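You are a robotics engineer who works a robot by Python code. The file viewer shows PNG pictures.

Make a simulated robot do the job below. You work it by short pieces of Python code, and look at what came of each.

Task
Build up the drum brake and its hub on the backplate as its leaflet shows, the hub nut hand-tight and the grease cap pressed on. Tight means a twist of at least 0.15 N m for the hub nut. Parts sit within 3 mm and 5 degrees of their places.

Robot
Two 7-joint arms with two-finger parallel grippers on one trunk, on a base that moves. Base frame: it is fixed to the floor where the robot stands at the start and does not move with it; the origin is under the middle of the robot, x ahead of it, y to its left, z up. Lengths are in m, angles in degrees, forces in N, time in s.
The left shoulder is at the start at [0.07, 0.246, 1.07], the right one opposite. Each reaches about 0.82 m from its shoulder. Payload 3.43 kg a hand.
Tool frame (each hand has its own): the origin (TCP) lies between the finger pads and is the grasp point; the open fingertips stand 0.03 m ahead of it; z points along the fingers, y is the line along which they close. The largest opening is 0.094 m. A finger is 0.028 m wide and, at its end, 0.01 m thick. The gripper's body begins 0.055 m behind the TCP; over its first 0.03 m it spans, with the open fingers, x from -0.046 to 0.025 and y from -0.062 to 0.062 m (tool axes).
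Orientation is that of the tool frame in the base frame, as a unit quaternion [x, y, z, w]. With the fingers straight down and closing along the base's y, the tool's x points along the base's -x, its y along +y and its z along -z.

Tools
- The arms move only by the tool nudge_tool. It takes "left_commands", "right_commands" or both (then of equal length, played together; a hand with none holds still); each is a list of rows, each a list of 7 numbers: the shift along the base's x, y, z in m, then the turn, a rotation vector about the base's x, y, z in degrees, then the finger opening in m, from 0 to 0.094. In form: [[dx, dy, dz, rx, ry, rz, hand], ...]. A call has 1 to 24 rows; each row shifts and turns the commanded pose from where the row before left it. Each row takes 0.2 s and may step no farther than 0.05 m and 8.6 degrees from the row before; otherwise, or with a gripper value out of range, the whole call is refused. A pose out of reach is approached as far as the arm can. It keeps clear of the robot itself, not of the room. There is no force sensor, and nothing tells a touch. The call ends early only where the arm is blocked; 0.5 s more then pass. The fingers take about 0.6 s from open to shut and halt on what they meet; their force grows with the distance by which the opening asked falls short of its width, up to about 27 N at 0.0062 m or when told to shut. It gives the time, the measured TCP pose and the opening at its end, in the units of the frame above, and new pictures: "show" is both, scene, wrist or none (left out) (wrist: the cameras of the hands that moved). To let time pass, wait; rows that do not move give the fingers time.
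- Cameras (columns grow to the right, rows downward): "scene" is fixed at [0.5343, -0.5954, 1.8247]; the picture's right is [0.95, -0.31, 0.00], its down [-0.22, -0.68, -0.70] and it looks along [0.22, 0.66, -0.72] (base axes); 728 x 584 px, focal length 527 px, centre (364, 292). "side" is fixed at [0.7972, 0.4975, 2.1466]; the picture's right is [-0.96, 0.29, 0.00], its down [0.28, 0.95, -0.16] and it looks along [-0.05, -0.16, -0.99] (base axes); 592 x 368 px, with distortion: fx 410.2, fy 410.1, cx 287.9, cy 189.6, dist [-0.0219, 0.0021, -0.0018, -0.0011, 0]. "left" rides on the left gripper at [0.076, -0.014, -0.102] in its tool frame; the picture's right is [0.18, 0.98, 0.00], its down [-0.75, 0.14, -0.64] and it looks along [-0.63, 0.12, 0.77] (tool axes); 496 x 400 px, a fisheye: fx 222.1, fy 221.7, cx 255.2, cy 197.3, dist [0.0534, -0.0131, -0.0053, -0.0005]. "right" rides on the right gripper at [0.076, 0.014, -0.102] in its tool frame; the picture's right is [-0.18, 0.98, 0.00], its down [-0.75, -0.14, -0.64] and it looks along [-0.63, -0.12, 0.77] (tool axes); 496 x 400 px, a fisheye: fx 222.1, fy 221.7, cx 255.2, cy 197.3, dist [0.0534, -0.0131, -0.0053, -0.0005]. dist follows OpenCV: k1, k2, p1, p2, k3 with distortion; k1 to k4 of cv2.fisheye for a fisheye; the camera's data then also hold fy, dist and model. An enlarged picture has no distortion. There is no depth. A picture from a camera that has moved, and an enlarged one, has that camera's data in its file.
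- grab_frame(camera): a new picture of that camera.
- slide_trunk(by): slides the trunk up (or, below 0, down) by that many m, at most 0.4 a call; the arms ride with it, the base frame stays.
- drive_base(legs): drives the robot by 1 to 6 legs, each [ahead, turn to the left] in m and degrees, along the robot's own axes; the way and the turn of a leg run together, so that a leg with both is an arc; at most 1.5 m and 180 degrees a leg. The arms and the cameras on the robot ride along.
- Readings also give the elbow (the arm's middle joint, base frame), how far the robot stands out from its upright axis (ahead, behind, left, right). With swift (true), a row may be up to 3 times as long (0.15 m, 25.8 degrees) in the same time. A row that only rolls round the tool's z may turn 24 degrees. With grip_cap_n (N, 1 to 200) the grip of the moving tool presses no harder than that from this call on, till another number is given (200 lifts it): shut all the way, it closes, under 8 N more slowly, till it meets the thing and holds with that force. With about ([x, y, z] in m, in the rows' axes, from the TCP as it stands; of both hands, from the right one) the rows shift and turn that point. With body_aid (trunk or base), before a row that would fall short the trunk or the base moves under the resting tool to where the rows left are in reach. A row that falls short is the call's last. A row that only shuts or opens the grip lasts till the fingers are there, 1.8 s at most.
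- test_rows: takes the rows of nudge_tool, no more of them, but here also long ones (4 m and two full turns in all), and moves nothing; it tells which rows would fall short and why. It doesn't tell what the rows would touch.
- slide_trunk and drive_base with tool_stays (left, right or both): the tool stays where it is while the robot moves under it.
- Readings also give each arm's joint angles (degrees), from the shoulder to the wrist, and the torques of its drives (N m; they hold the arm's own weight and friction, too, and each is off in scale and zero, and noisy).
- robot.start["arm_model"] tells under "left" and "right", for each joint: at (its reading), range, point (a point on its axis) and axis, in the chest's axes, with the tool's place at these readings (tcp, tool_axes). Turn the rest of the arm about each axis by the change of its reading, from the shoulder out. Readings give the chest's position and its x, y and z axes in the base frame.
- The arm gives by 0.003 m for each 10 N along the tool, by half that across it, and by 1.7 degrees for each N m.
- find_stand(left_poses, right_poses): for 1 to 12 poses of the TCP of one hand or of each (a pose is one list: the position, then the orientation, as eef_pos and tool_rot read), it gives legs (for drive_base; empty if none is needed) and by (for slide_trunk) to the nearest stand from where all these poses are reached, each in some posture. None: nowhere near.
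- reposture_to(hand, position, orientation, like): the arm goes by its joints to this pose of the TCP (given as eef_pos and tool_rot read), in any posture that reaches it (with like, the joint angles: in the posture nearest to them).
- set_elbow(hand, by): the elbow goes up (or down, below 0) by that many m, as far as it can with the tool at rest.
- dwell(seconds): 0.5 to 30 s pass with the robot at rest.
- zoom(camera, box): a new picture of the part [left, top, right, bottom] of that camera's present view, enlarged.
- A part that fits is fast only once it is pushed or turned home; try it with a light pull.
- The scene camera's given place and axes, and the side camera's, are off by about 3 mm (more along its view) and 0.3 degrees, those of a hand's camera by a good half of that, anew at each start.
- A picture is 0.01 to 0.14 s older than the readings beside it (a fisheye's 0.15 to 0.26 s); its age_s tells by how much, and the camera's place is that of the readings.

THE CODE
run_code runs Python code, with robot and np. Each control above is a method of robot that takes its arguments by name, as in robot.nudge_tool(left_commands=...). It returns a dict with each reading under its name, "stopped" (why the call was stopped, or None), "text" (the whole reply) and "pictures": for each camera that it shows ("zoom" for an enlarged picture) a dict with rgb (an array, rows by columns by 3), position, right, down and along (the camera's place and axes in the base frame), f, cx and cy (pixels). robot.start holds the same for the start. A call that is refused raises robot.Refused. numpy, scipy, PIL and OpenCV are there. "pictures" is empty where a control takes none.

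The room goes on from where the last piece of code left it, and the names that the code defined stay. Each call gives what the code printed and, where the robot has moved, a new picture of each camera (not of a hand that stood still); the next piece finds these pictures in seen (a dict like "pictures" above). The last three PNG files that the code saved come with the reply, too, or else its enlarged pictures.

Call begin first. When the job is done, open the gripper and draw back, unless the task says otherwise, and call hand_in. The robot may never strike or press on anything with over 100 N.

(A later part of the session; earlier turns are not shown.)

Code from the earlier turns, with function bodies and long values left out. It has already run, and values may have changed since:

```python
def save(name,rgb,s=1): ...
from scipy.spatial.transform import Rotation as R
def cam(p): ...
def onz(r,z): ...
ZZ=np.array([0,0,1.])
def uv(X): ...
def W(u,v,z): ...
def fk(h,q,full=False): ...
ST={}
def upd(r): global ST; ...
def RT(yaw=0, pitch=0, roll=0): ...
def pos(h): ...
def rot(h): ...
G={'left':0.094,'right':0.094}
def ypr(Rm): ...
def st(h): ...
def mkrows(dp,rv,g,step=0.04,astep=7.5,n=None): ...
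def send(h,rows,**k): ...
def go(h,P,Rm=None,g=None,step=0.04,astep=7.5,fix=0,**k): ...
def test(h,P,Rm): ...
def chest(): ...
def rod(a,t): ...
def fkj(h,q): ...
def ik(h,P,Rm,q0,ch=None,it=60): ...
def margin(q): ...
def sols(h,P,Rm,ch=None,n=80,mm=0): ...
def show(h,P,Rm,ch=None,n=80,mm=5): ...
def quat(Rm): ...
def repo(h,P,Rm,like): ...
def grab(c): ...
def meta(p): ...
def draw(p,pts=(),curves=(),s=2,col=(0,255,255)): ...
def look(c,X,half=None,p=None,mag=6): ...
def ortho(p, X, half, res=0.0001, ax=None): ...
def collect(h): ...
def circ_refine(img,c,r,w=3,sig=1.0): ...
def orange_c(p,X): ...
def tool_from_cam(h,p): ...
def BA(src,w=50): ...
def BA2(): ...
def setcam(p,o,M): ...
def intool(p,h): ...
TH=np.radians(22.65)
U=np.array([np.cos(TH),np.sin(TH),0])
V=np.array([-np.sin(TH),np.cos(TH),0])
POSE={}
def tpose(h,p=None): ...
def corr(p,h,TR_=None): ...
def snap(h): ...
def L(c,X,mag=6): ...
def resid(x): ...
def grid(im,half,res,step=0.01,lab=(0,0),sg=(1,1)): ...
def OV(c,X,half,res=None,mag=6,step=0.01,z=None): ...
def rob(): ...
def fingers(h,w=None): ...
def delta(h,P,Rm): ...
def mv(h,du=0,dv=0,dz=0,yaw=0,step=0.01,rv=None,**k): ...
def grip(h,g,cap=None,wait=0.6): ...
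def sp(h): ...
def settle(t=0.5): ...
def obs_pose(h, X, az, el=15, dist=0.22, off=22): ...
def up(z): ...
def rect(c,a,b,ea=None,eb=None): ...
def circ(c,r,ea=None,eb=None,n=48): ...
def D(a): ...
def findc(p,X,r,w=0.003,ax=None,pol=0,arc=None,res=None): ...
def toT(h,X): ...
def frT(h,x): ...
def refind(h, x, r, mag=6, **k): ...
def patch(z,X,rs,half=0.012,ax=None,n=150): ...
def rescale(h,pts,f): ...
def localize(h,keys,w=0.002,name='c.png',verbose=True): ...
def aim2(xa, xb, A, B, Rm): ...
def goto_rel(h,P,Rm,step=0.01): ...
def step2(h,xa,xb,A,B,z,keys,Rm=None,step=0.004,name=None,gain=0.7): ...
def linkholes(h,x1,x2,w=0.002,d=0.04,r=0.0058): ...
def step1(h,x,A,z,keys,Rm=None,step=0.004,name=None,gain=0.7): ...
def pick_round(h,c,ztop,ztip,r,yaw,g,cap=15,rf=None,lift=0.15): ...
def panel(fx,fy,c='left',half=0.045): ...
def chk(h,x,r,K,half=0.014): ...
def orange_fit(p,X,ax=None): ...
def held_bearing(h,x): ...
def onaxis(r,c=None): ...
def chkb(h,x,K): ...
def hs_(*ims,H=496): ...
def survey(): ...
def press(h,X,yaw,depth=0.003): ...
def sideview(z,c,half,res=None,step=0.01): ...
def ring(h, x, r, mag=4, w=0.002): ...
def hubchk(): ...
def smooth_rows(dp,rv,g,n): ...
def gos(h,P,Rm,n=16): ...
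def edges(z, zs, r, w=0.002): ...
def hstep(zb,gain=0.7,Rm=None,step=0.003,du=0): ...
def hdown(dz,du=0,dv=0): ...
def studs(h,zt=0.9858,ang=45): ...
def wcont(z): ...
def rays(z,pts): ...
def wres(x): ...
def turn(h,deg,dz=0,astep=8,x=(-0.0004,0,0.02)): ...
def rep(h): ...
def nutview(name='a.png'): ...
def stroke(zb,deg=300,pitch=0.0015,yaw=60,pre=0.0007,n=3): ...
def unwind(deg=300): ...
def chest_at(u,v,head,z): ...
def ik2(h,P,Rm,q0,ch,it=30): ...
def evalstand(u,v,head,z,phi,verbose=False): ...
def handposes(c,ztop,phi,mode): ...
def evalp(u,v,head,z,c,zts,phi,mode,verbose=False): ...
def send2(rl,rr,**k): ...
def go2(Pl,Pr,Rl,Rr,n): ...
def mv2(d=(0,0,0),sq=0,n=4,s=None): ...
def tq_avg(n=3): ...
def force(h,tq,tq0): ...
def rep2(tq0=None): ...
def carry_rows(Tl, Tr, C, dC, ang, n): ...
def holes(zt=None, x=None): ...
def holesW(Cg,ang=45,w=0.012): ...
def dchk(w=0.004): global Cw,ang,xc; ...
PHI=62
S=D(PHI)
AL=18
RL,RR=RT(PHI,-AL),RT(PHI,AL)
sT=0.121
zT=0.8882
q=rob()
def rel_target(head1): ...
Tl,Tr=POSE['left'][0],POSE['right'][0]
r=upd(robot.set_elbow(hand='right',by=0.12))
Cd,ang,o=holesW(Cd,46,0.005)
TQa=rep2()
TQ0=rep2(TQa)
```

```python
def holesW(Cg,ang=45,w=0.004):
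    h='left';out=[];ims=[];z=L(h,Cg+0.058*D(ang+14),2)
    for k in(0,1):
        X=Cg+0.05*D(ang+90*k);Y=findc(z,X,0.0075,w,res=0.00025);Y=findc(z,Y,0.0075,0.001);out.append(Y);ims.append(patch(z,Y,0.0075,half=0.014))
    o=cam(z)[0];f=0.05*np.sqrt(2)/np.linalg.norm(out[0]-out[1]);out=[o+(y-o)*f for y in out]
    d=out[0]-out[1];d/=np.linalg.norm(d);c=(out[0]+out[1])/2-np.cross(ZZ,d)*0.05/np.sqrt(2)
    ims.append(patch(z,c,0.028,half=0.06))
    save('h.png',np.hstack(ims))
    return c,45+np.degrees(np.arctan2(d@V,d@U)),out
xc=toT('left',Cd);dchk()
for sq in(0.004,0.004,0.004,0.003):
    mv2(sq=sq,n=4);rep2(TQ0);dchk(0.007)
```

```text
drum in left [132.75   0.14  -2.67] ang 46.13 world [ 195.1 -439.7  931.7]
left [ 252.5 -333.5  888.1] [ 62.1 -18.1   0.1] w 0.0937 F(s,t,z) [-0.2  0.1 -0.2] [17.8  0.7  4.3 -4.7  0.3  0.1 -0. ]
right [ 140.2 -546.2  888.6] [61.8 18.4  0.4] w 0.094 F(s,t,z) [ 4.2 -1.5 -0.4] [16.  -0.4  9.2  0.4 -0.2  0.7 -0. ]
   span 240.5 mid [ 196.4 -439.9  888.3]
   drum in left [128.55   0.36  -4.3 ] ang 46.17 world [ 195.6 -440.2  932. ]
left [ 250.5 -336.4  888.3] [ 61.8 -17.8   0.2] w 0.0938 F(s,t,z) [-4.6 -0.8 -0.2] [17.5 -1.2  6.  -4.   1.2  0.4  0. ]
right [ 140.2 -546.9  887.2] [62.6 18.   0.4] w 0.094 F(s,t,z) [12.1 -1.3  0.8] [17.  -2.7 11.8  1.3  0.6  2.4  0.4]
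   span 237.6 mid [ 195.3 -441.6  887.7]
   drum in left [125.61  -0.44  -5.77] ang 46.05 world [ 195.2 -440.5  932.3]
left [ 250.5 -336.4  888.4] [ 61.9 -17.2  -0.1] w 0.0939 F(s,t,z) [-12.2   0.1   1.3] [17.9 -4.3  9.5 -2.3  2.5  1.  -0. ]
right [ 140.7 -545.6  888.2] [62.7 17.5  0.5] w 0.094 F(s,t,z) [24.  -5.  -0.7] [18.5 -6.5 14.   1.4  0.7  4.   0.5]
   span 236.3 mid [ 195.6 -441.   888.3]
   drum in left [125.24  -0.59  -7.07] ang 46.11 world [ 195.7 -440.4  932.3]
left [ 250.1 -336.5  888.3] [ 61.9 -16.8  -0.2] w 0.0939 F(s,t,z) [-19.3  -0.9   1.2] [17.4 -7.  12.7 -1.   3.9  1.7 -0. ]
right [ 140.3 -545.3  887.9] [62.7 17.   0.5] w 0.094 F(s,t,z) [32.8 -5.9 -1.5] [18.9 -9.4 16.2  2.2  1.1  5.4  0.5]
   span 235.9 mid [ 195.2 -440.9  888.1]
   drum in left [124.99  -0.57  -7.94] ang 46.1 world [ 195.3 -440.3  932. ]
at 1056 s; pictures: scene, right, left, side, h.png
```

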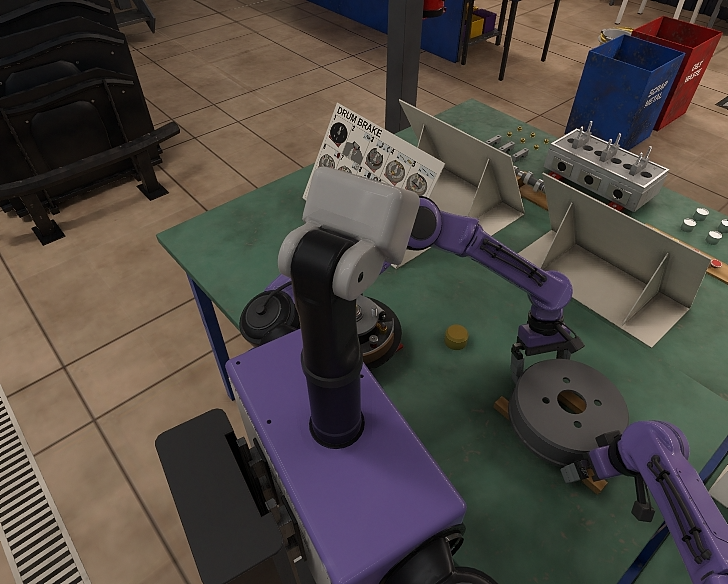

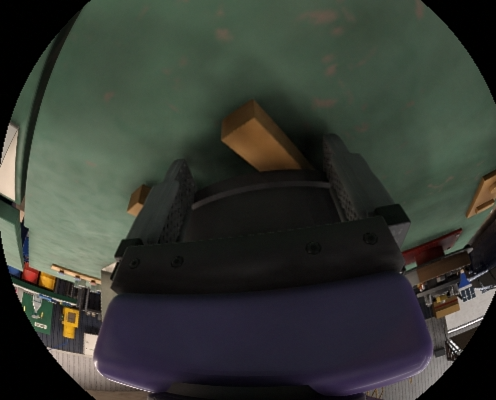

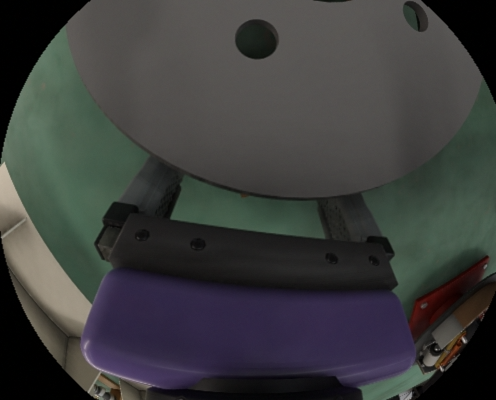

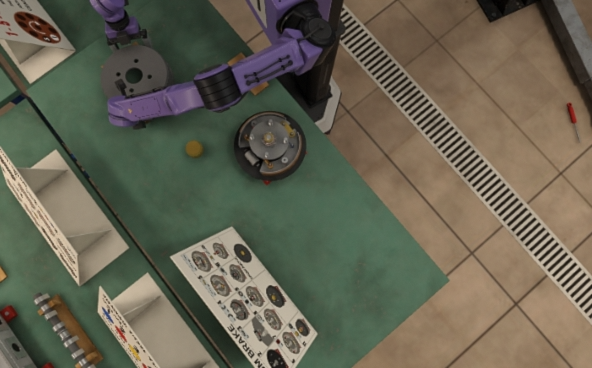

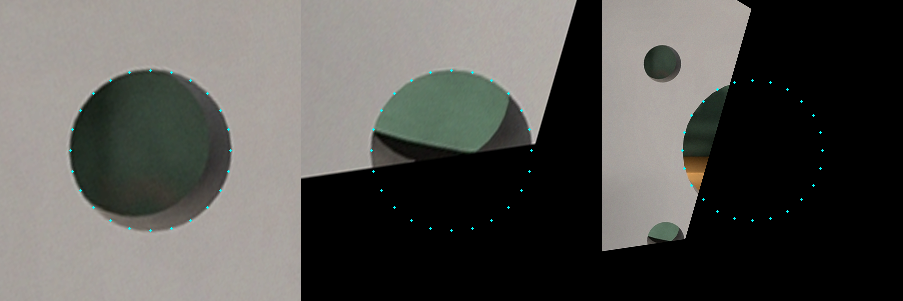

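```python
mv2(-0.002*S,sq=0.0015,n=3);rep2(TQ0);dchk()
def edge_in_tool(h):
    sg=1 if h=='left' else -1
    return (toT(h,Cw+sg*0.0972*S-0.0613*ZZ)*1000).round(1)
for dz in(0.006,0.005,0.005):
    mv2(dz*ZZ,n=4);rep2(TQ0);dchk();print('   edge',edge_in_tool('left'),edge_in_tool('right'))
    if edge_in_tool('left')[2]>25.5: print('slip');break
```

```text
left [ 250.  -337.1  888.8] [ 61.9 -16.5  -0.1] w 0.0939 F(s,t,z) [-25.8  -0.6   1.5] [17.2 -9.5 15.5  0.3  5.1  2.3 -0. ]
right [ 140.3 -545.3  887.9] [62.8 17.1  0.6] w 0.094 F(s,t,z) [31.6 -4.6 -3.9] [17.5 -8.9 15.3  2.7  1.1  5.5  0.5]
   span 235.3 mid [ 195.2 -441.2  888.3]
   drum in left [124.76  -0.59  -8.63] ang 46.14 world [ 195.4 -440.8  932.6]
left [ 251.2 -336.4  888.6] [ 61.6 -16.1  -0.2] w 0.0939 F(s,t,z) [-24.9  -0.5  11.5] [21.5 -8.3 17.6 -1.9  5.7  2.2  0.1]
right [ 141.1 -545.   888.5] [62.6 16.5  0.5] w 0.094 F(s,t,z) [30.6 -4.6  6.9] [22.2 -8.6 19.1  2.5  1.3  5.7  0.4]
   span 235.8 mid [ 196.1 -440.7  888.5]
   drum in left [124.56  -0.55  -9.35] ang 45.83 world [ 196.  -439.7  932.1]
   edge [14.2  0.2 22.6] [-15.7   0.5  23.1]
left [ 252.5 -335.   889.8] [ 61.9 -16.    0.1] w 0.0939 F(s,t,z) [-24.5   2.   14.6] [22.6 -7.8 18.2 -1.8  5.9  2.   0. ]
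right [ 143.2 -544.5  888.6] [62.6 16.3  0.7] w 0.094 F(s,t,z) [28.  -4.1 15.7] [25.9 -7.6 21.7  2.1  1.5  5.8  0.5]
   span 236.3 mid [ 197.9 -439.7  889.2]
   drum in left [124.8   -0.6   -9.14] ang 46.07 world [ 197.7 -438.8  933.1]
   edge [14.5 -0.4 23. ] [-16.1   1.   22.3]
left [ 253.3 -336.3  895.3] [ 61.8 -16.    0.3] w 0.0939 F(s,t,z) [-24.4   1.2  14.6] [22.9 -7.6 18.2 -2.2  5.9  2.2  0. ]
right [ 142.8 -544.3  893.1] [62.5 16.1  0.7] w 0.094 F(s,t,z) [27.7 -4.2 17.1] [26.3 -7.4 22.2  2.   1.6  5.9  0.4]
   span 235.5 mid [ 198.1 -440.3  894.2]
   drum in left [125.05  -0.62  -8.8 ] ang 45.97 world [ 198.2 -440.4  938.1]
   edge [14.7 -0.5 23.4] [-15.2  -0.6  21.3]
at 1064 s; pictures: scene, right, left, side, h.png
```

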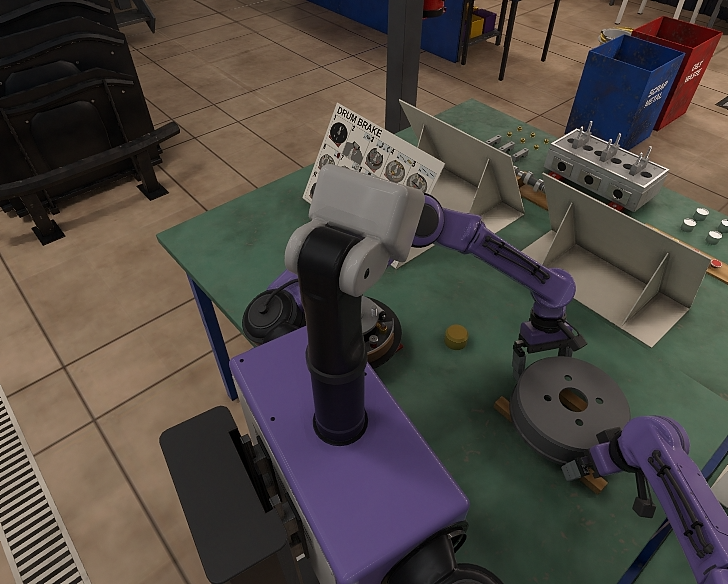

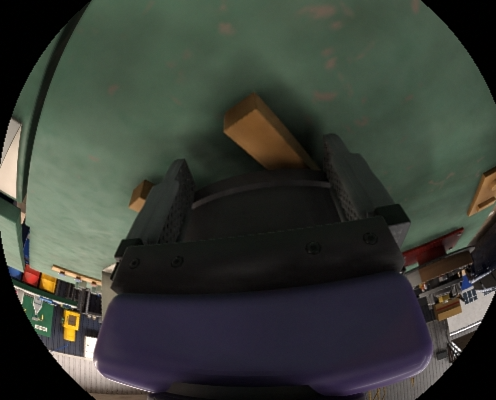

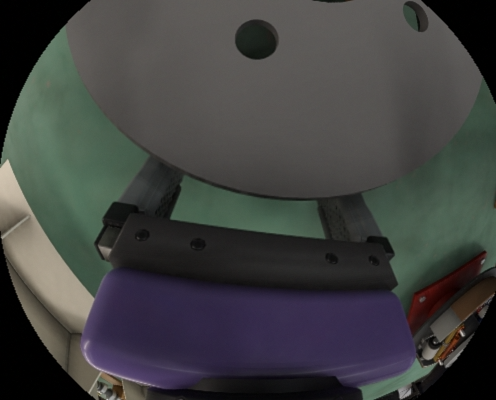

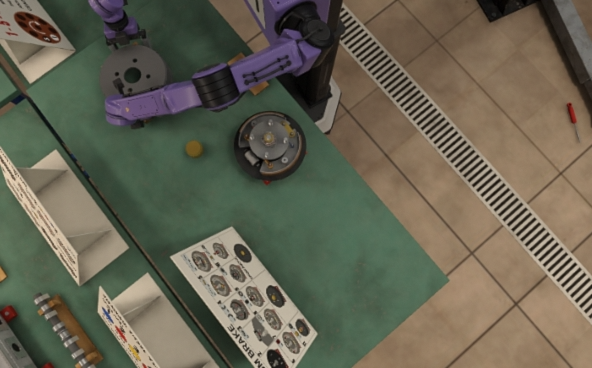

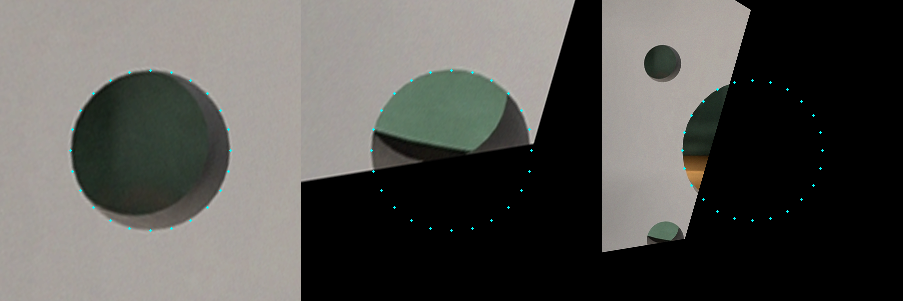

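```python
mv2(sq=0.003,n=3);rep2(TQ0);dchk()
def upS():
    global S
    d=POSE['left'][0]-POSE['right'][0];d[2]=0;S=d/np.linalg.norm(d)
r=upd(robot.drive_base(legs=[[0,1.0]]));rob();settle();rep2(TQ0);upS();dchk()
mv2(0.001*ZZ,n=2);rep2(TQ0);dchk();print('   edge',edge_in_tool('left'),edge_in_tool('right'))
```

```text
left [ 252.6 -336.   897. ] [ 62.1 -15.6   0.3] w 0.0939 F(s,t,z) [-31.3   1.9  14.1] [ 22.1 -10.6  20.8  -0.5   7.1   2.6  -0.1]
right [ 144.4 -544.1  891.8] [62.8 15.7  0.6] w 0.094 F(s,t,z) [35.2 -4.5 17.4] [ 27.3 -10.   24.1   2.8   2.1   7.1   0.6]
   span 234.6 mid [ 198.5 -440.1  894.4]
   drum in left [125.28  -0.61  -8.43] ang 46.17 world [ 197.7 -440.9  938.9]
robot u,v [-0.335 -0.31 ] heading -9.4 chest z 1.1596
left [ 253.6 -325.9  896.4] [ 63.1 -15.6   0.3] w 0.0939 F(s,t,z) [-31.9   1.3  14.4] [ 22.1 -10.6  21.3  -0.4   7.3   2.6  -0. ]
right [ 148.  -535.9  892.2] [63.7 15.6  0.7] w 0.094 F(s,t,z) [35.5 -2.3 18.4] [ 27.7 -10.1  24.7   3.4   2.    7.3   0.5]
   span 235.1 mid [ 200.8 -430.9  894.3]
   drum in left [125.08  -0.63  -8.86] ang 47.19 world [ 200.7 -431.5  938.5]
left [ 253.6 -325.7  897.2] [ 63.  -15.5   0.3] w 0.0939 F(s,t,z) [-32.5   2.3  14.3] [ 22.  -10.7  21.6  -0.2   7.4   2.8  -0. ]
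right [ 149.8 -536.5  892.6] [63.7 15.5  0.6] w 0.094 F(s,t,z) [37.  -4.  17.9] [ 27.5 -10.7  24.9   3.3   2.2   7.5   0.5]
   span 234.9 mid [ 201.7 -431.1  894.9]
   drum in left [125.32  -0.58  -8.34] ang 47.15 world [ 200.4 -431.6  938.8]
   edge [15.3 -0.3 24.7] [-14.5   1.6  19.7]
at 1070 s; pictures: scene, right, left, side, h.png
```

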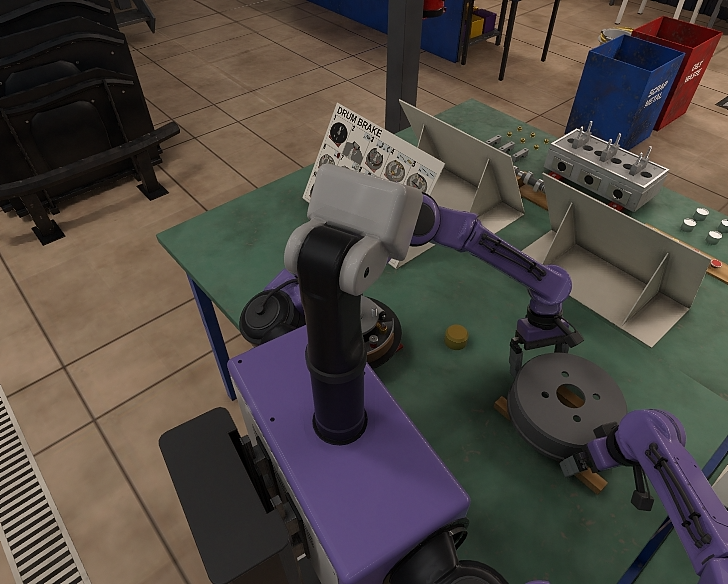

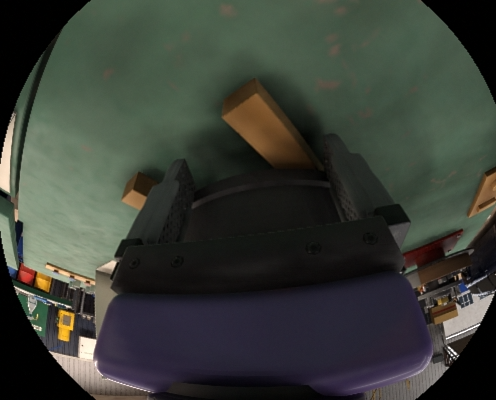

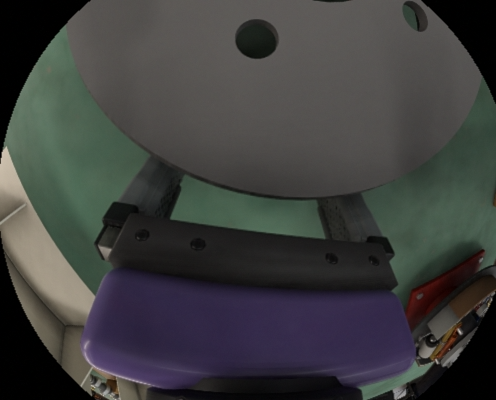

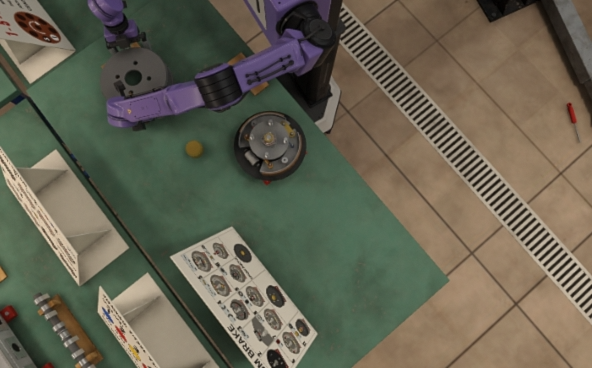

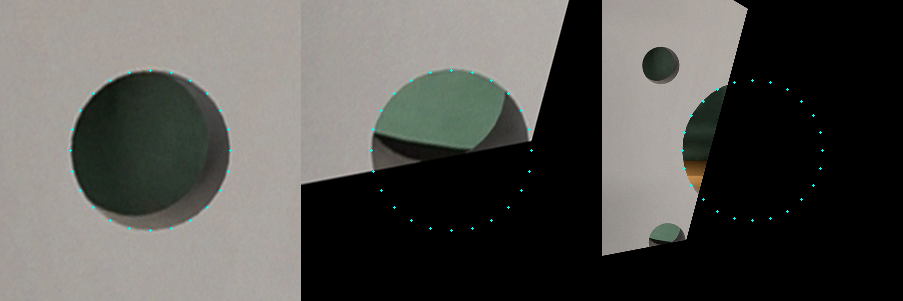

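```python
def level(n=3):
    dz=(POSE['left'][0][2]-POSE['right'][0][2])/2
    send2(smooth_rows(-dz*ZZ,np.zeros(3),G['left'],n),smooth_rows(dz*ZZ,np.zeros(3),G['right'],n));settle()
level();mv2(0.02*ZZ,n=6);rep2(TQ0);dchk();print('   edge',edge_in_tool('left'),edge_in_tool('right'))
if edge_in_tool('left')[2]+edge_in_tool('right')[2]<48:
    mv2(0.05*ZZ,n=12);rep2(TQ0);dchk();print('   edge',edge_in_tool('left'),edge_in_tool('right'))
```

```text
left [ 253.5 -326.1  913.9] [ 63.  -15.5   0.3] w 0.0939 F(s,t,z) [-32.9   2.   15.9] [ 22.9 -10.2  22.2  -0.9   7.7   2.9  -0. ]
right [ 149.1 -536.7  915.9] [63.7 15.7  0.7] w 0.094 F(s,t,z) [37.3 -4.5 16.5] [ 26.6 -10.2  24.    2.4   2.1   7.4   0.5]
   span 235.0 mid [ 201.3 -431.4  914.9]
   drum in left [123.45  -0.73 -12.07] ang 47.21 world [ 201.7 -429.6  958.5]
   edge [13.4 -0.4 21. ] [-16.2   0.7  23.9]
left [ 255.4 -325.5  964.3] [ 63.1 -15.4   0.3] w 0.0939 F(s,t,z) [-34.    0.2  15.2] [22.8 -9.7 22.4 -1.8  8.3  3.2 -0. ]
right [ 149.6 -535.6  966.8] [63.7 15.7  0.6] w 0.094 F(s,t,z) [39.6 -6.8 16.8] [ 25.8 -10.   23.6   0.8   2.3   7.7   0.5]
   span 235.3 mid [ 202.5 -430.6  965.6]
   drum in left [123.59  -0.73 -12.29] ang 47.34 world [ 203.7 -429.2 1008.9]
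   edge [13.6 -0.5 21.1] [-16.1  -0.9  24.5]
at 1078 s; pictures: scene, right, left, side, h.png
```

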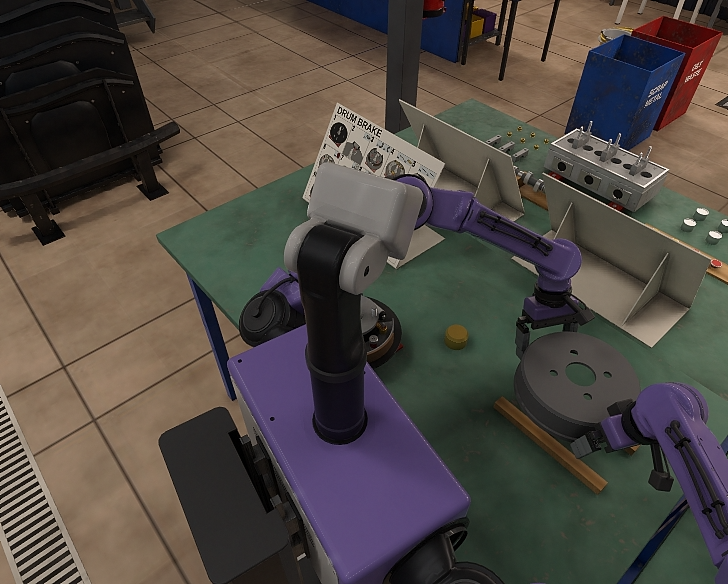

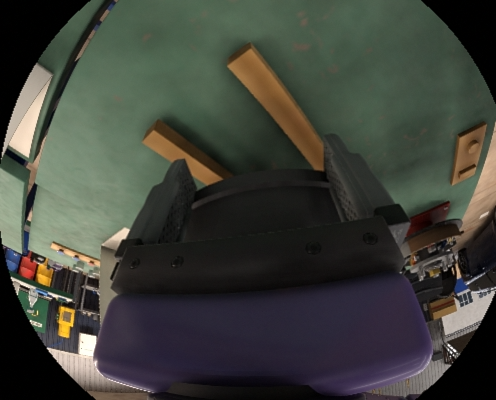

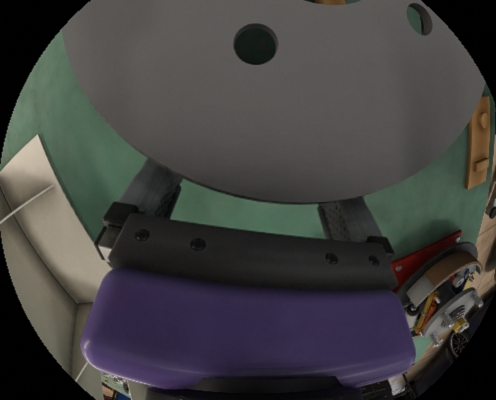

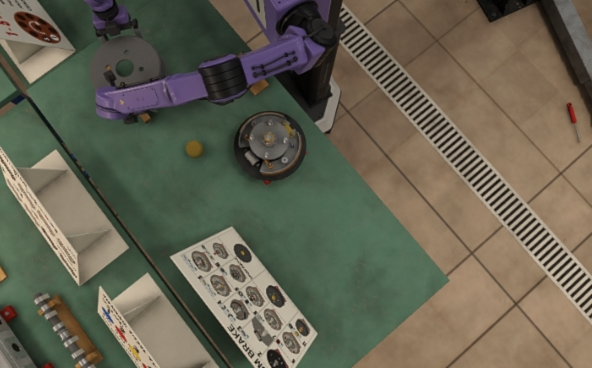

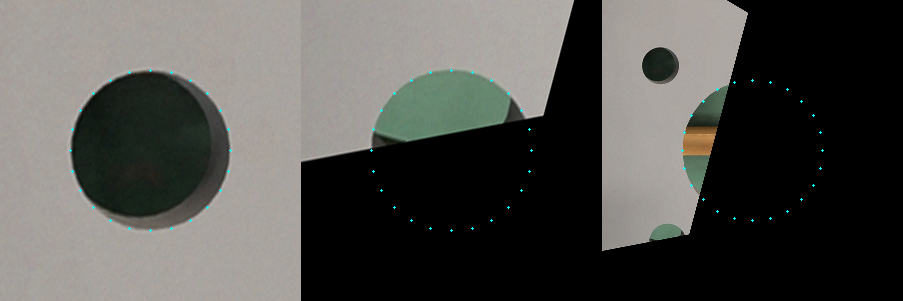

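```python
SC=0.1055
def rigid(dC,da,n):
    upS();C=(POSE['left'][0]+POSE['right'][0])/2
    rl,rr=carry_rows(C+SC*S,C-SC*S,C,dC,da,n);ok=send2(rl,rr);settle();snap('left');snap('right');upS();return ok
def st2():
    global ang
    rep2(TQ0);upS();ang=np.degrees(np.arctan2(S@V,S@U))-16;dchk();print('   edge',edge_in_tool('left'),edge_in_tool('right'),'q',ST['left_joint angles'],ST['right_joint angles'])
mv2(0.074*ZZ,n=14);st2()
q=rob();Ct,da=rel_target(28);dC=Ct-Cw;dC[2]=0;print(uv(Ct),da)
rigid(dC/3,da/3,14);st2()
```

```text
left [ 254.7 -325.8 1037.6] [ 63.2 -15.3   0.2] w 0.0939 F(s,t,z) [-34.8  -0.4  15.9] [23.5 -9.2 22.4 -2.9  9.2  3.8 -0.1]
right [ 151.5 -536.8 1041.7] [63.9 15.7  0.7] w 0.094 F(s,t,z) [ 42.  -10.2  17.8] [24.8 -9.7 22.2 -1.8  2.3  7.8  0.6]
   span 234.9 mid [ 203.1 -431.3 1039.6]
   drum in left [122.97  -0.77 -13.47] ang 47.5 world [ 203.6 -428.9 1083. ]
   edge [13.   0.3 20. ] [-16.4   0.3  25.4] q [128.0, 10.5, 36.2, 71.8, 1.9, -78.5, 120.4] [112.2, 48.3, 74.0, 103.5, -44.3, -86.8, 4.0]
robot u,v [-0.335 -0.31 ] heading -9.5 chest z 1.1598
[ 0.1191 -0.2686  0.932 ] -37.55
left [ 247.5 -284.9 1039.6] [ 50.7 -15.3   0.4] w 0.0939 F(s,t,z) [-38.8   0.1  15.4] [ 21.6 -10.   21.6   1.6  10.    2.9   0.1]
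right [ 100.5 -467.5 1041.3] [51.4 15.4  0.5] w 0.094 F(s,t,z) [49.5 -8.8 15.6] [23.5 -4.2 21.9 -9.6 -1.8  6.9  0.4]
   span 234.4 mid [ 174.  -376.2 1040.5]
   drum in left [123.57  -0.8  -12.25] ang 35.14 world [ 174.8 -375.2 1084.1]
   edge [13.6 -0.3 21.2] [-15.6  -0.3  23.5] q [128.2, 17.1, 38.2, 75.2, -1.6, -83.9, 110.4] [118.4, 44.3, 70.9, 116.9, -50.8, -79.2, 30.4]
at 1086 s; pictures: scene, right, left, side, h.png
```

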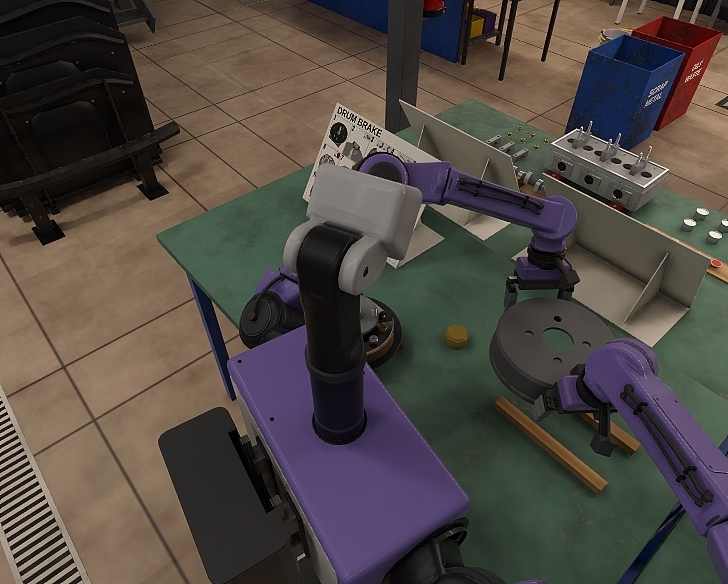

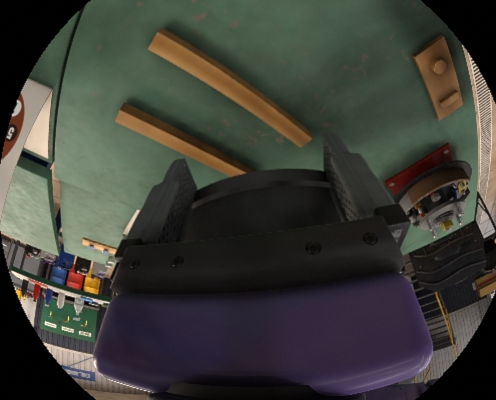

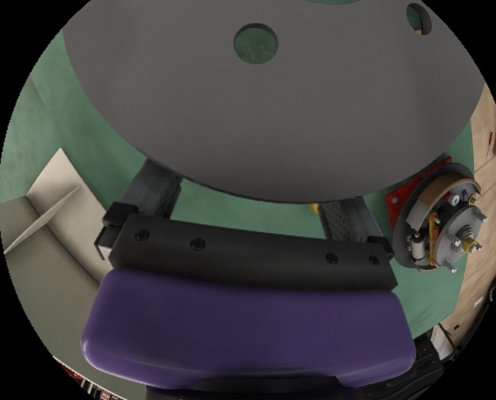

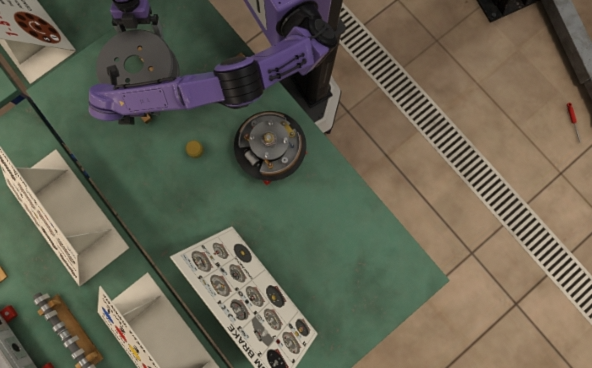

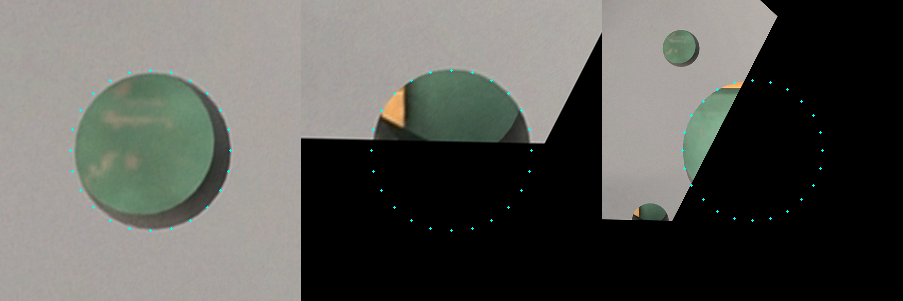

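```python
mv2(sq=-0.0015,n=3);SC=0.107
rigid(dC/3,da/3,14);st2()
if edge_in_tool('left')[2]+edge_in_tool('right')[2]<48:
    rigid(dC/3,da/3,14);st2()
```

```text
left [ 236.6 -249.6 1039. ] [ 37.8 -15.7   0.3] w 0.094 F(s,t,z) [-35.9  -2.5  15.6] [20.6 -8.4 18.1  2.7  9.1  1.5  0.2]
right [  51.9 -395.8 1042.8] [38.5 15.4  0.4] w 0.0941 F(s,t,z) [46.8 -6.6 14. ] [ 22.    3.7  18.  -16.4  -5.    3.8   0.2]
   span 235.5 mid [ 144.3 -322.7 1040.9]
   drum in left [123.61  -0.75 -11.93] ang 22.12 world [ 145.7 -321.2 1084. ]
   edge [13.4 -0.  20.7] [-16.4   0.1  25.4] q [129.2, 22.1, 38.6, 78.6, -3.3, -88.7, 99.7] [124.8, 33.1, 70.4, 123.9, -54.2, -73.9, 58.9]
left [ 220.7 -217.4 1040.4] [ 25.5 -15.8   0.1] w 0.094 F(s,t,z) [-37.2  -2.5  15.2] [18.9 -6.8 15.4  4.8  8.5  0.2  0. ]
right [   9.9 -321.5 1042.3] [26.2 15.4  0.4] w 0.0941 F(s,t,z) [51.4 -6.2 13.1] [ 20.5  11.1  11.5 -21.7  -6.9   0.7   0.3]
   span 235.1 mid [ 115.3 -269.4 1041.4]
   drum in left [124.    -0.76 -10.95] ang 9.85 world [ 116.  -268.2 1084.6]
   edge [13.8  0.5 21.6] [-15.7   0.7  24. ] q [130.4, 27.4, 39.8, 83.4, -6.9, -92.8, 91.1] [131.6, 16.3, 71.9, 123.3, -53.0, -69.4, 84.2]
at 1095 s; pictures: scene, right, left, side, h.png
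```

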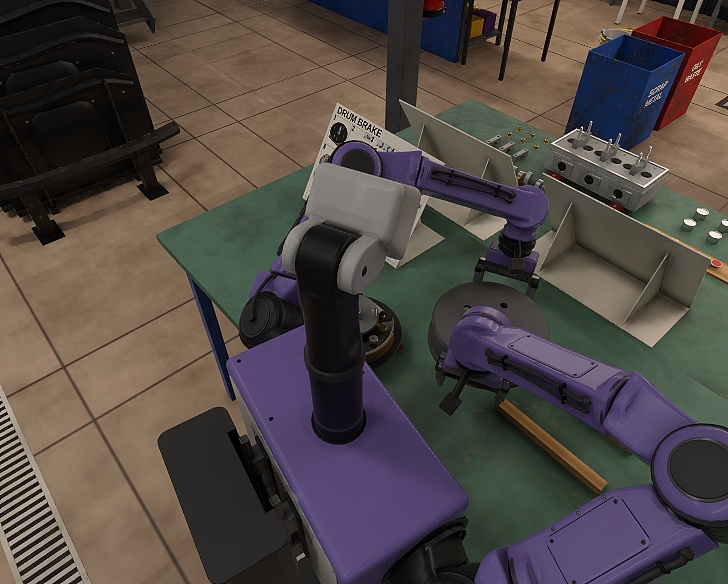

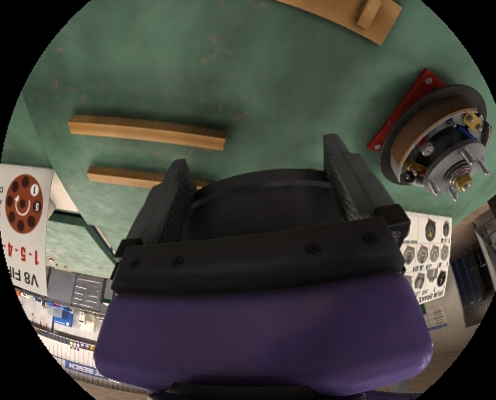

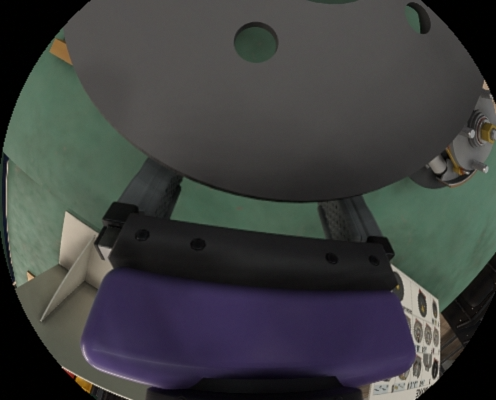

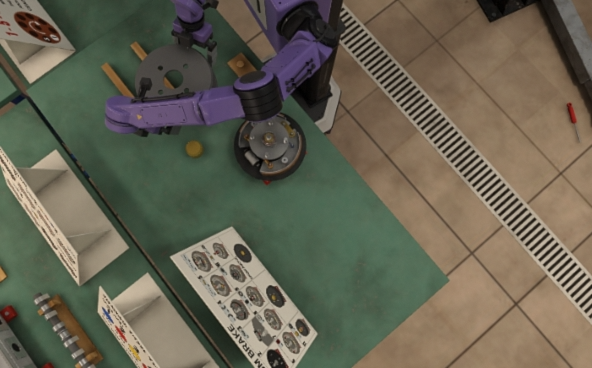

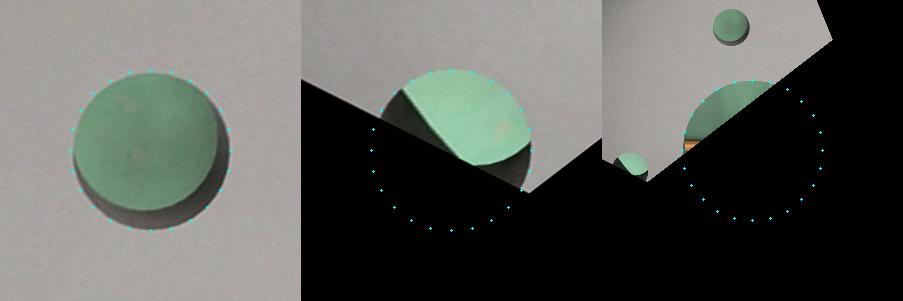

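```python
for a in(12,12,12):
    r=upd(robot.drive_base(legs=[[0,a]]));rob();settle();snap('left');snap('right');upS();st2()
    if r['stopped'] or edge_in_tool('left')[2]+edge_in_tool('right')[2]>48.5: break
```

```text
robot u,v [-0.331 -0.307] heading 3.1 chest z 1.1601
left [ 190.1 -104.3 1040.6] [ 37.5 -15.7   0.1] w 0.094 F(s,t,z) [-37.3  -2.4  15.2] [18.9 -6.7 15.4  4.9  8.5  0.2  0. ]
right [   4.1 -249.8 1042.1] [38.2 15.3  0.3] w 0.0941 F(s,t,z) [51.4 -6.2 14.6] [ 20.9  11.4  11.8 -22.1  -6.9   0.8   0.3]
   span 236.2 mid [  97.1 -177.1 1041.3]
   drum in left [124.09  -0.69 -10.71] ang 21.74 world [  98.  -175.8 1084.4]
   edge [14.   0.2 22. ] [-16.6   0.2  24.2] q [130.4, 27.4, 39.8, 83.4, -6.9, -92.8, 91.0] [131.6, 16.3, 71.9, 123.3, -52.9, -69.4, 84.2]
robot u,v [-0.334 -0.312] heading 14.6 chest z 1.1596
left [ 136.7   -3.9 1041.1] [ 49.2 -15.7   0.2] w 0.094 F(s,t,z) [-36.8  -3.   15.3] [18.8 -6.8 15.4  4.7  8.5  0.1  0. ]
right [ -15.3 -182.  1042.6] [50.  15.3  0.3] w 0.0941 F(s,t,z) [52.  -5.8 14.4] [ 20.5  11.4  11.9 -22.2  -6.9   0.8   0.3]
   span 234.1 mid [  60.7  -92.9 1041.8]
   drum in left [124.1   -0.72 -10.71] ang 33.41 world [  61.1  -92.6 1085. ]
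   edge [13.9 -0.2 21.9] [-14.7  -0.3  23.6] q [130.4, 27.4, 39.8, 83.4, -6.9, -92.8, 91.0] [131.6, 16.3, 71.9, 123.3, -52.9, -69.4, 84.2]
robot u,v [-0.331 -0.315] heading 26.8 chest z 1.1604
left [  62.1   87.7 1040.7] [ 61.1 -15.8   0.2] w 0.094 F(s,t,z) [-36.6  -3.3  15.1] [18.8 -6.9 15.4  4.6  8.5  0.2 -0. ]
right [ -49.6 -119.1 1041.6] [61.9 15.3  0.3] w 0.0941 F(s,t,z) [50.7 -6.3 13.4] [ 20.7  11.3  11.6 -21.6  -6.9   0.8   0.2]
   span 235.0 mid [   6.3  -15.7 1041.1]
   drum in left [124.07  -0.73 -10.69] ang 45.34 world [   6.4  -14.6 1084.7]
   edge [13.9  0.1 21.8] [-15.8   0.1  23.1] q [130.4, 27.4, 39.8, 83.4, -6.9, -92.8, 91.0] [131.6, 16.3, 71.9, 123.3, -52.9, -69.4, 84.2]
at 1108 s; pictures: scene, right, left, side, h.png
```

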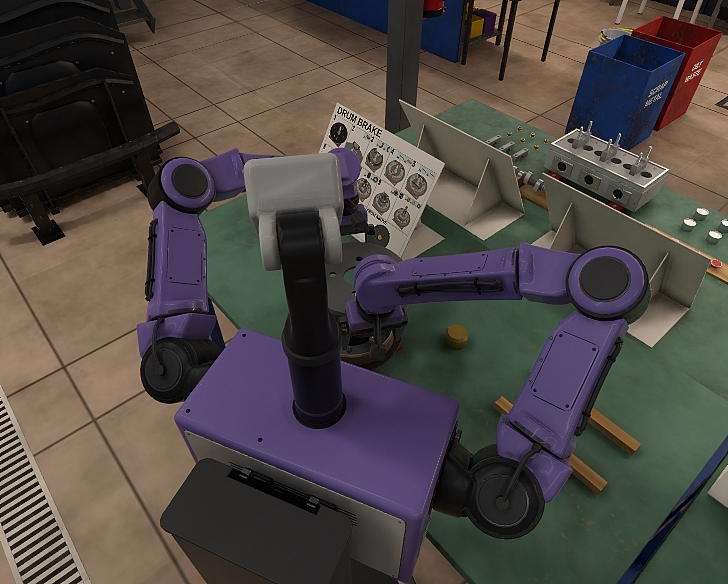

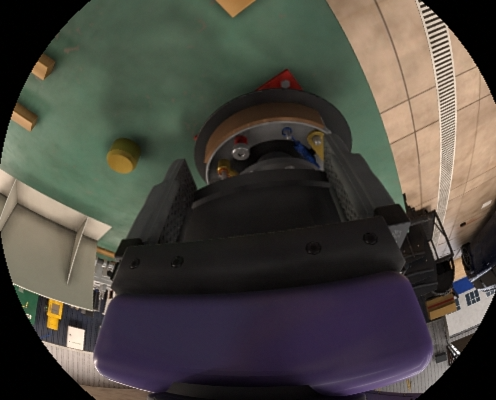

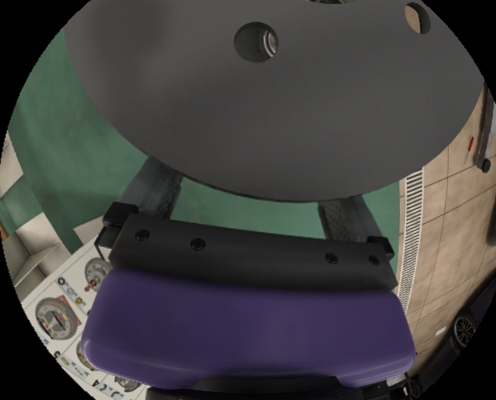

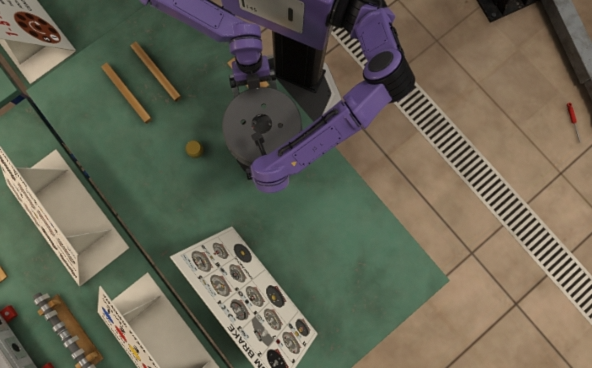

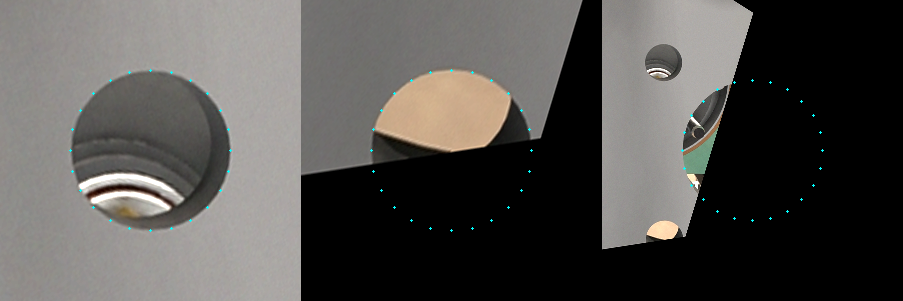

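```python
def toC(z,gain=1.0,n=8,da=None):
    d=W(0,0,z)-Cw;d[:2]*=gain;return rigid(d,(45-ang)*gain if da is None else da,n)
toC(1.08,n=8);st2()
toC(1.03,n=12);st2()
def sidefit(zt):
    z=L('side',W(0,0,zt),6);out=[];X=W(0,0,zt)
    for k in range(4):
        out.append(uv(findc(z,X+0.05*D(45+90*k),0.0075,0.004)-0.05*D(45+90*k))[:2]*1000)
    c=uv(findc(z,X,0.028,0.004))[:2]*1000
    print('side: holes off',np.round(out,1).tolist(),'centre',c.round(1))
    return z
z=sidefit(Cw[2]);save('a.png',np.clip(draw(z,curves=[circ(W(0,0,0.9946),0.006),circ(W(0,0,Cw[2]),0.028)],s=2)*1.4,0,255).astype(np.uint8))
save('b.png',np.clip(L('right',W(0,0,0.94)-0.1*S,2)['rgb']*1.6,0,255).astype(np.uint8))
```

```text
left [  55.7  102.  1035.6] [ 60.7 -15.7   0.2] w 0.094 F(s,t,z) [-38.8  -3.1  14.8] [18.4 -7.1 15.   5.7  8.6 -0.1  0.1]
right [ -56.8 -103.6 1035.7] [61.4 14.9  0.3] w 0.0941 F(s,t,z) [51.9 -5.4 15. ] [ 21.   12.3  11.8 -22.3  -7.3   0.6   0.1]
   span 234.4 mid [  -0.5   -0.8 1035.6]
   drum in left [124.19  -0.71 -10.53] ang 44.94 world [  -0.7   -0.2 1079.2]
   edge [14.   0.2 22.2] [-15.2   0.3  22.5] q [130.5, 28.9, 38.7, 83.5, -7.7, -92.9, 89.2] [131.2, 12.3, 71.8, 120.4, -52.8, -68.6, 85.1]
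left [ 55.9 102.5 986.7] [ 60.9 -15.7   0.3] w 0.094 F(s,t,z) [-37.2  -1.7  15.2] [17.5 -6.7 14.2  6.3  7.9 -0.6  0. ]
right [ -56.3 -104.3  987.3] [61.5 15.1  0.3] w 0.0941 F(s,t,z) [48.4 -6.6 12.7] [ 23.   12.5  12.1 -21.6  -6.6   0.1   0.1]
   span 235.3 mid [ -0.2  -0.9 987. ]
   drum in left [124.22  -0.73 -10.59] ang 45.06 world [  -0.3    0.2 1030.5]
   edge [14.   0.3 22.1] [-15.9   0.5  23. ] q [125.3, 29.2, 38.6, 84.4, -13.1, -86.3, 86.8] [127.7, 9.2, 66.9, 121.6, -62.4, -62.5, 88.2]
side: holes off [[-3.2, 2.2], [-0.0, -0.9], [0.0, -0.9], [0.1, -0.7]] centre [ 0.1 -0.8]
at 1115 s; pictures: scene, right, left, side, h.png, a.png, b.png
```

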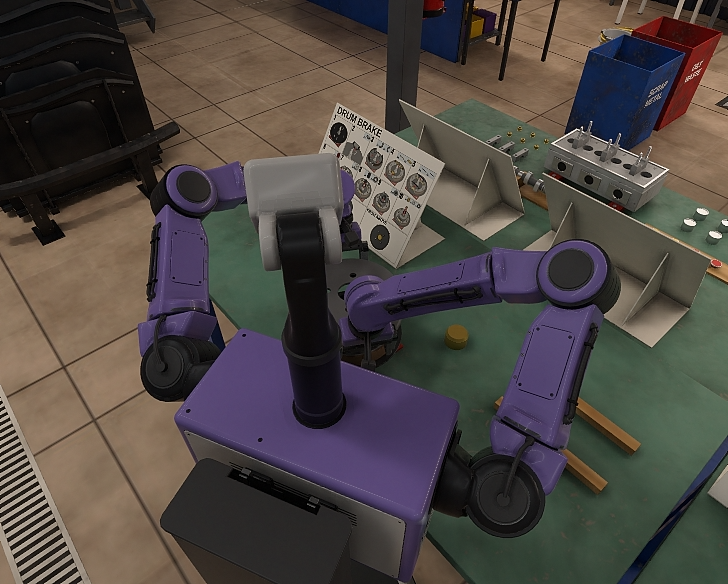

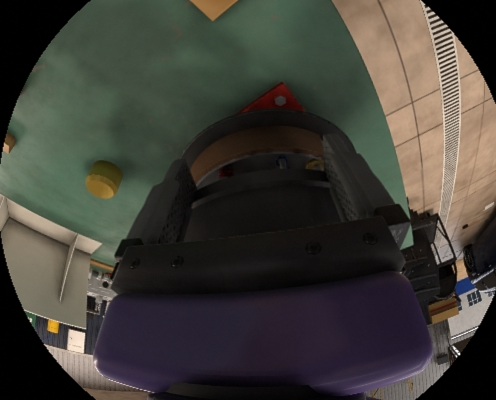

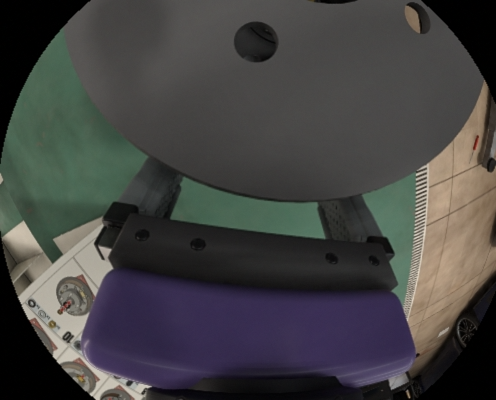

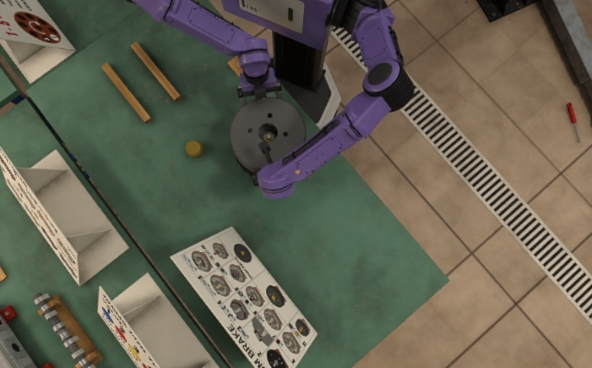

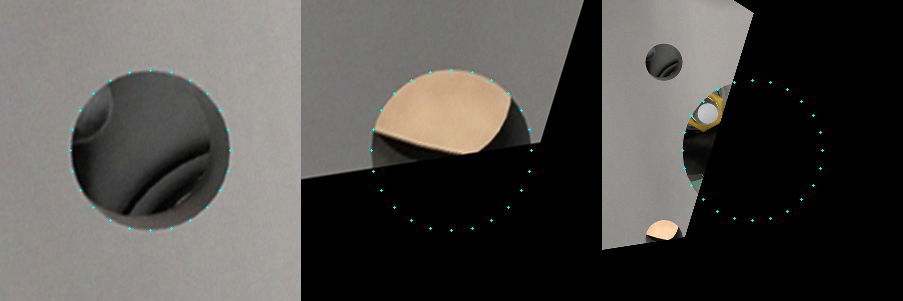

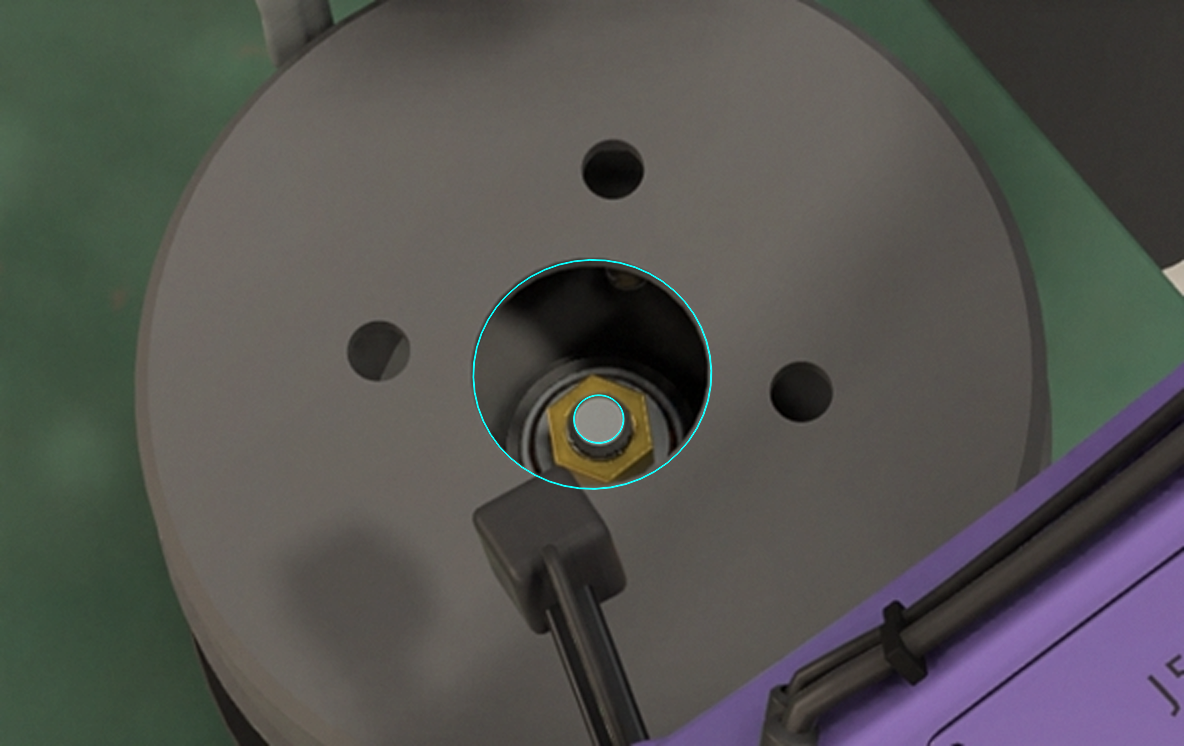

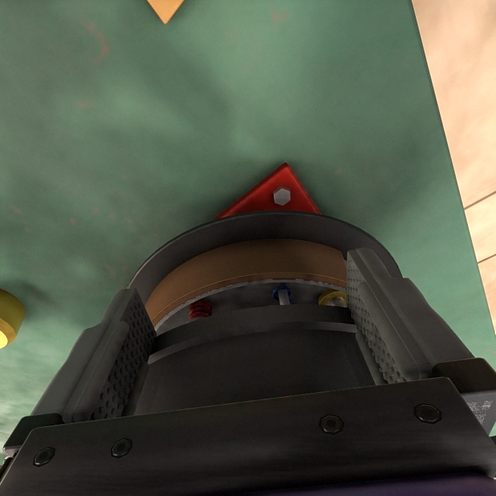

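```python
def cen():
    global Cs
    z=L('side',W(0,0,Cw[2]),6);X=W(0,0,Cw[2])
    o=[findc(z,X+0.05*D(45+90*k),0.0075,0.003)-0.05*D(45+90*k) for k in(1,2,3)]+[findc(z,X,0.028,0.003)]
    Cs=np.median(o,0);print('   side',(uv(Cs)*1000).round(1));return z
def down(zt,n=6,gain=0.6):
    c=(Cs+Cw)/2;d=W(-0.0001,-0.0003,zt)-c;d[:2]*=gain;rigid(d,(45-ang)*gain,n);st2();return cen()
cen()
z=down(1.008,8)
z=down(0.998,6)
save('a.png',np.clip(draw(z,s=2)*1.4,0,255).astype(np.uint8))
save('b.png',np.clip(L('right',W(0,0,0.93)-0.1*S,2)['rgb']*1.6,0,255).astype(np.uint8))
```

```text
side [   0.1   -0.8 1030.5]
left [ 56.4 101.6 965.1] [ 60.8 -15.7   0.1] w 0.094 F(s,t,z) [-37.8  -0.7  15.7] [17.5 -6.4 14.2  6.9  7.6 -0.7  0. ]
right [ -56.5 -105.3  965.9] [61.5 15.1  0.3] w 0.0941 F(s,t,z) [46.  -6.2 12. ] [ 23.5  12.6  12.8 -20.8  -6.4  -0.1   0.1]
   span 235.7 mid [ -0.1  -1.9 965.5]
   drum in left [124.24  -0.71 -10.31] ang 45.01 world [   0.    -0.7 1008.7]
   edge [14.1  0.2 22.3] [-16.2   0.3  23.5] q [123.2, 28.8, 37.9, 84.5, -14.8, -83.2, 85.3] [125.6, 7.8, 64.8, 121.7, -67.0, -60.5, 90.3]
   side [  -0.    -1.5 1008.7]
left [ 56.7 101.2 953.8] [ 60.8 -15.8   0.2] w 0.094 F(s,t,z) [-36.1  -1.2  15.3] [17.  -6.6 13.7  6.6  7.3 -0.9  0. ]
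right [ -56.4 -105.2  954.2] [61.4 15.2  0.3] w 0.0941 F(s,t,z) [44.7 -6.  10.7] [ 23.3  12.5  12.6 -20.4  -6.1  -0.3   0.2]
   span 235.3 mid [  0.1  -2.  954. ]
   drum in left [124.27  -0.7  -10.3 ] ang 45.03 world [  0.4  -1.1 997.6]
   edge [14.  -0.  22.2] [-15.9   0.1  22.8] q [122.0, 28.4, 37.6, 84.3, -15.6, -81.6, 84.4] [124.8, 6.8, 63.4, 121.7, -69.3, -59.0, 91.2]
   side [  0.2  -1.6 997.6]
at 1121 s; pictures: scene, right, left, side, h.png, a.png, b.png
```

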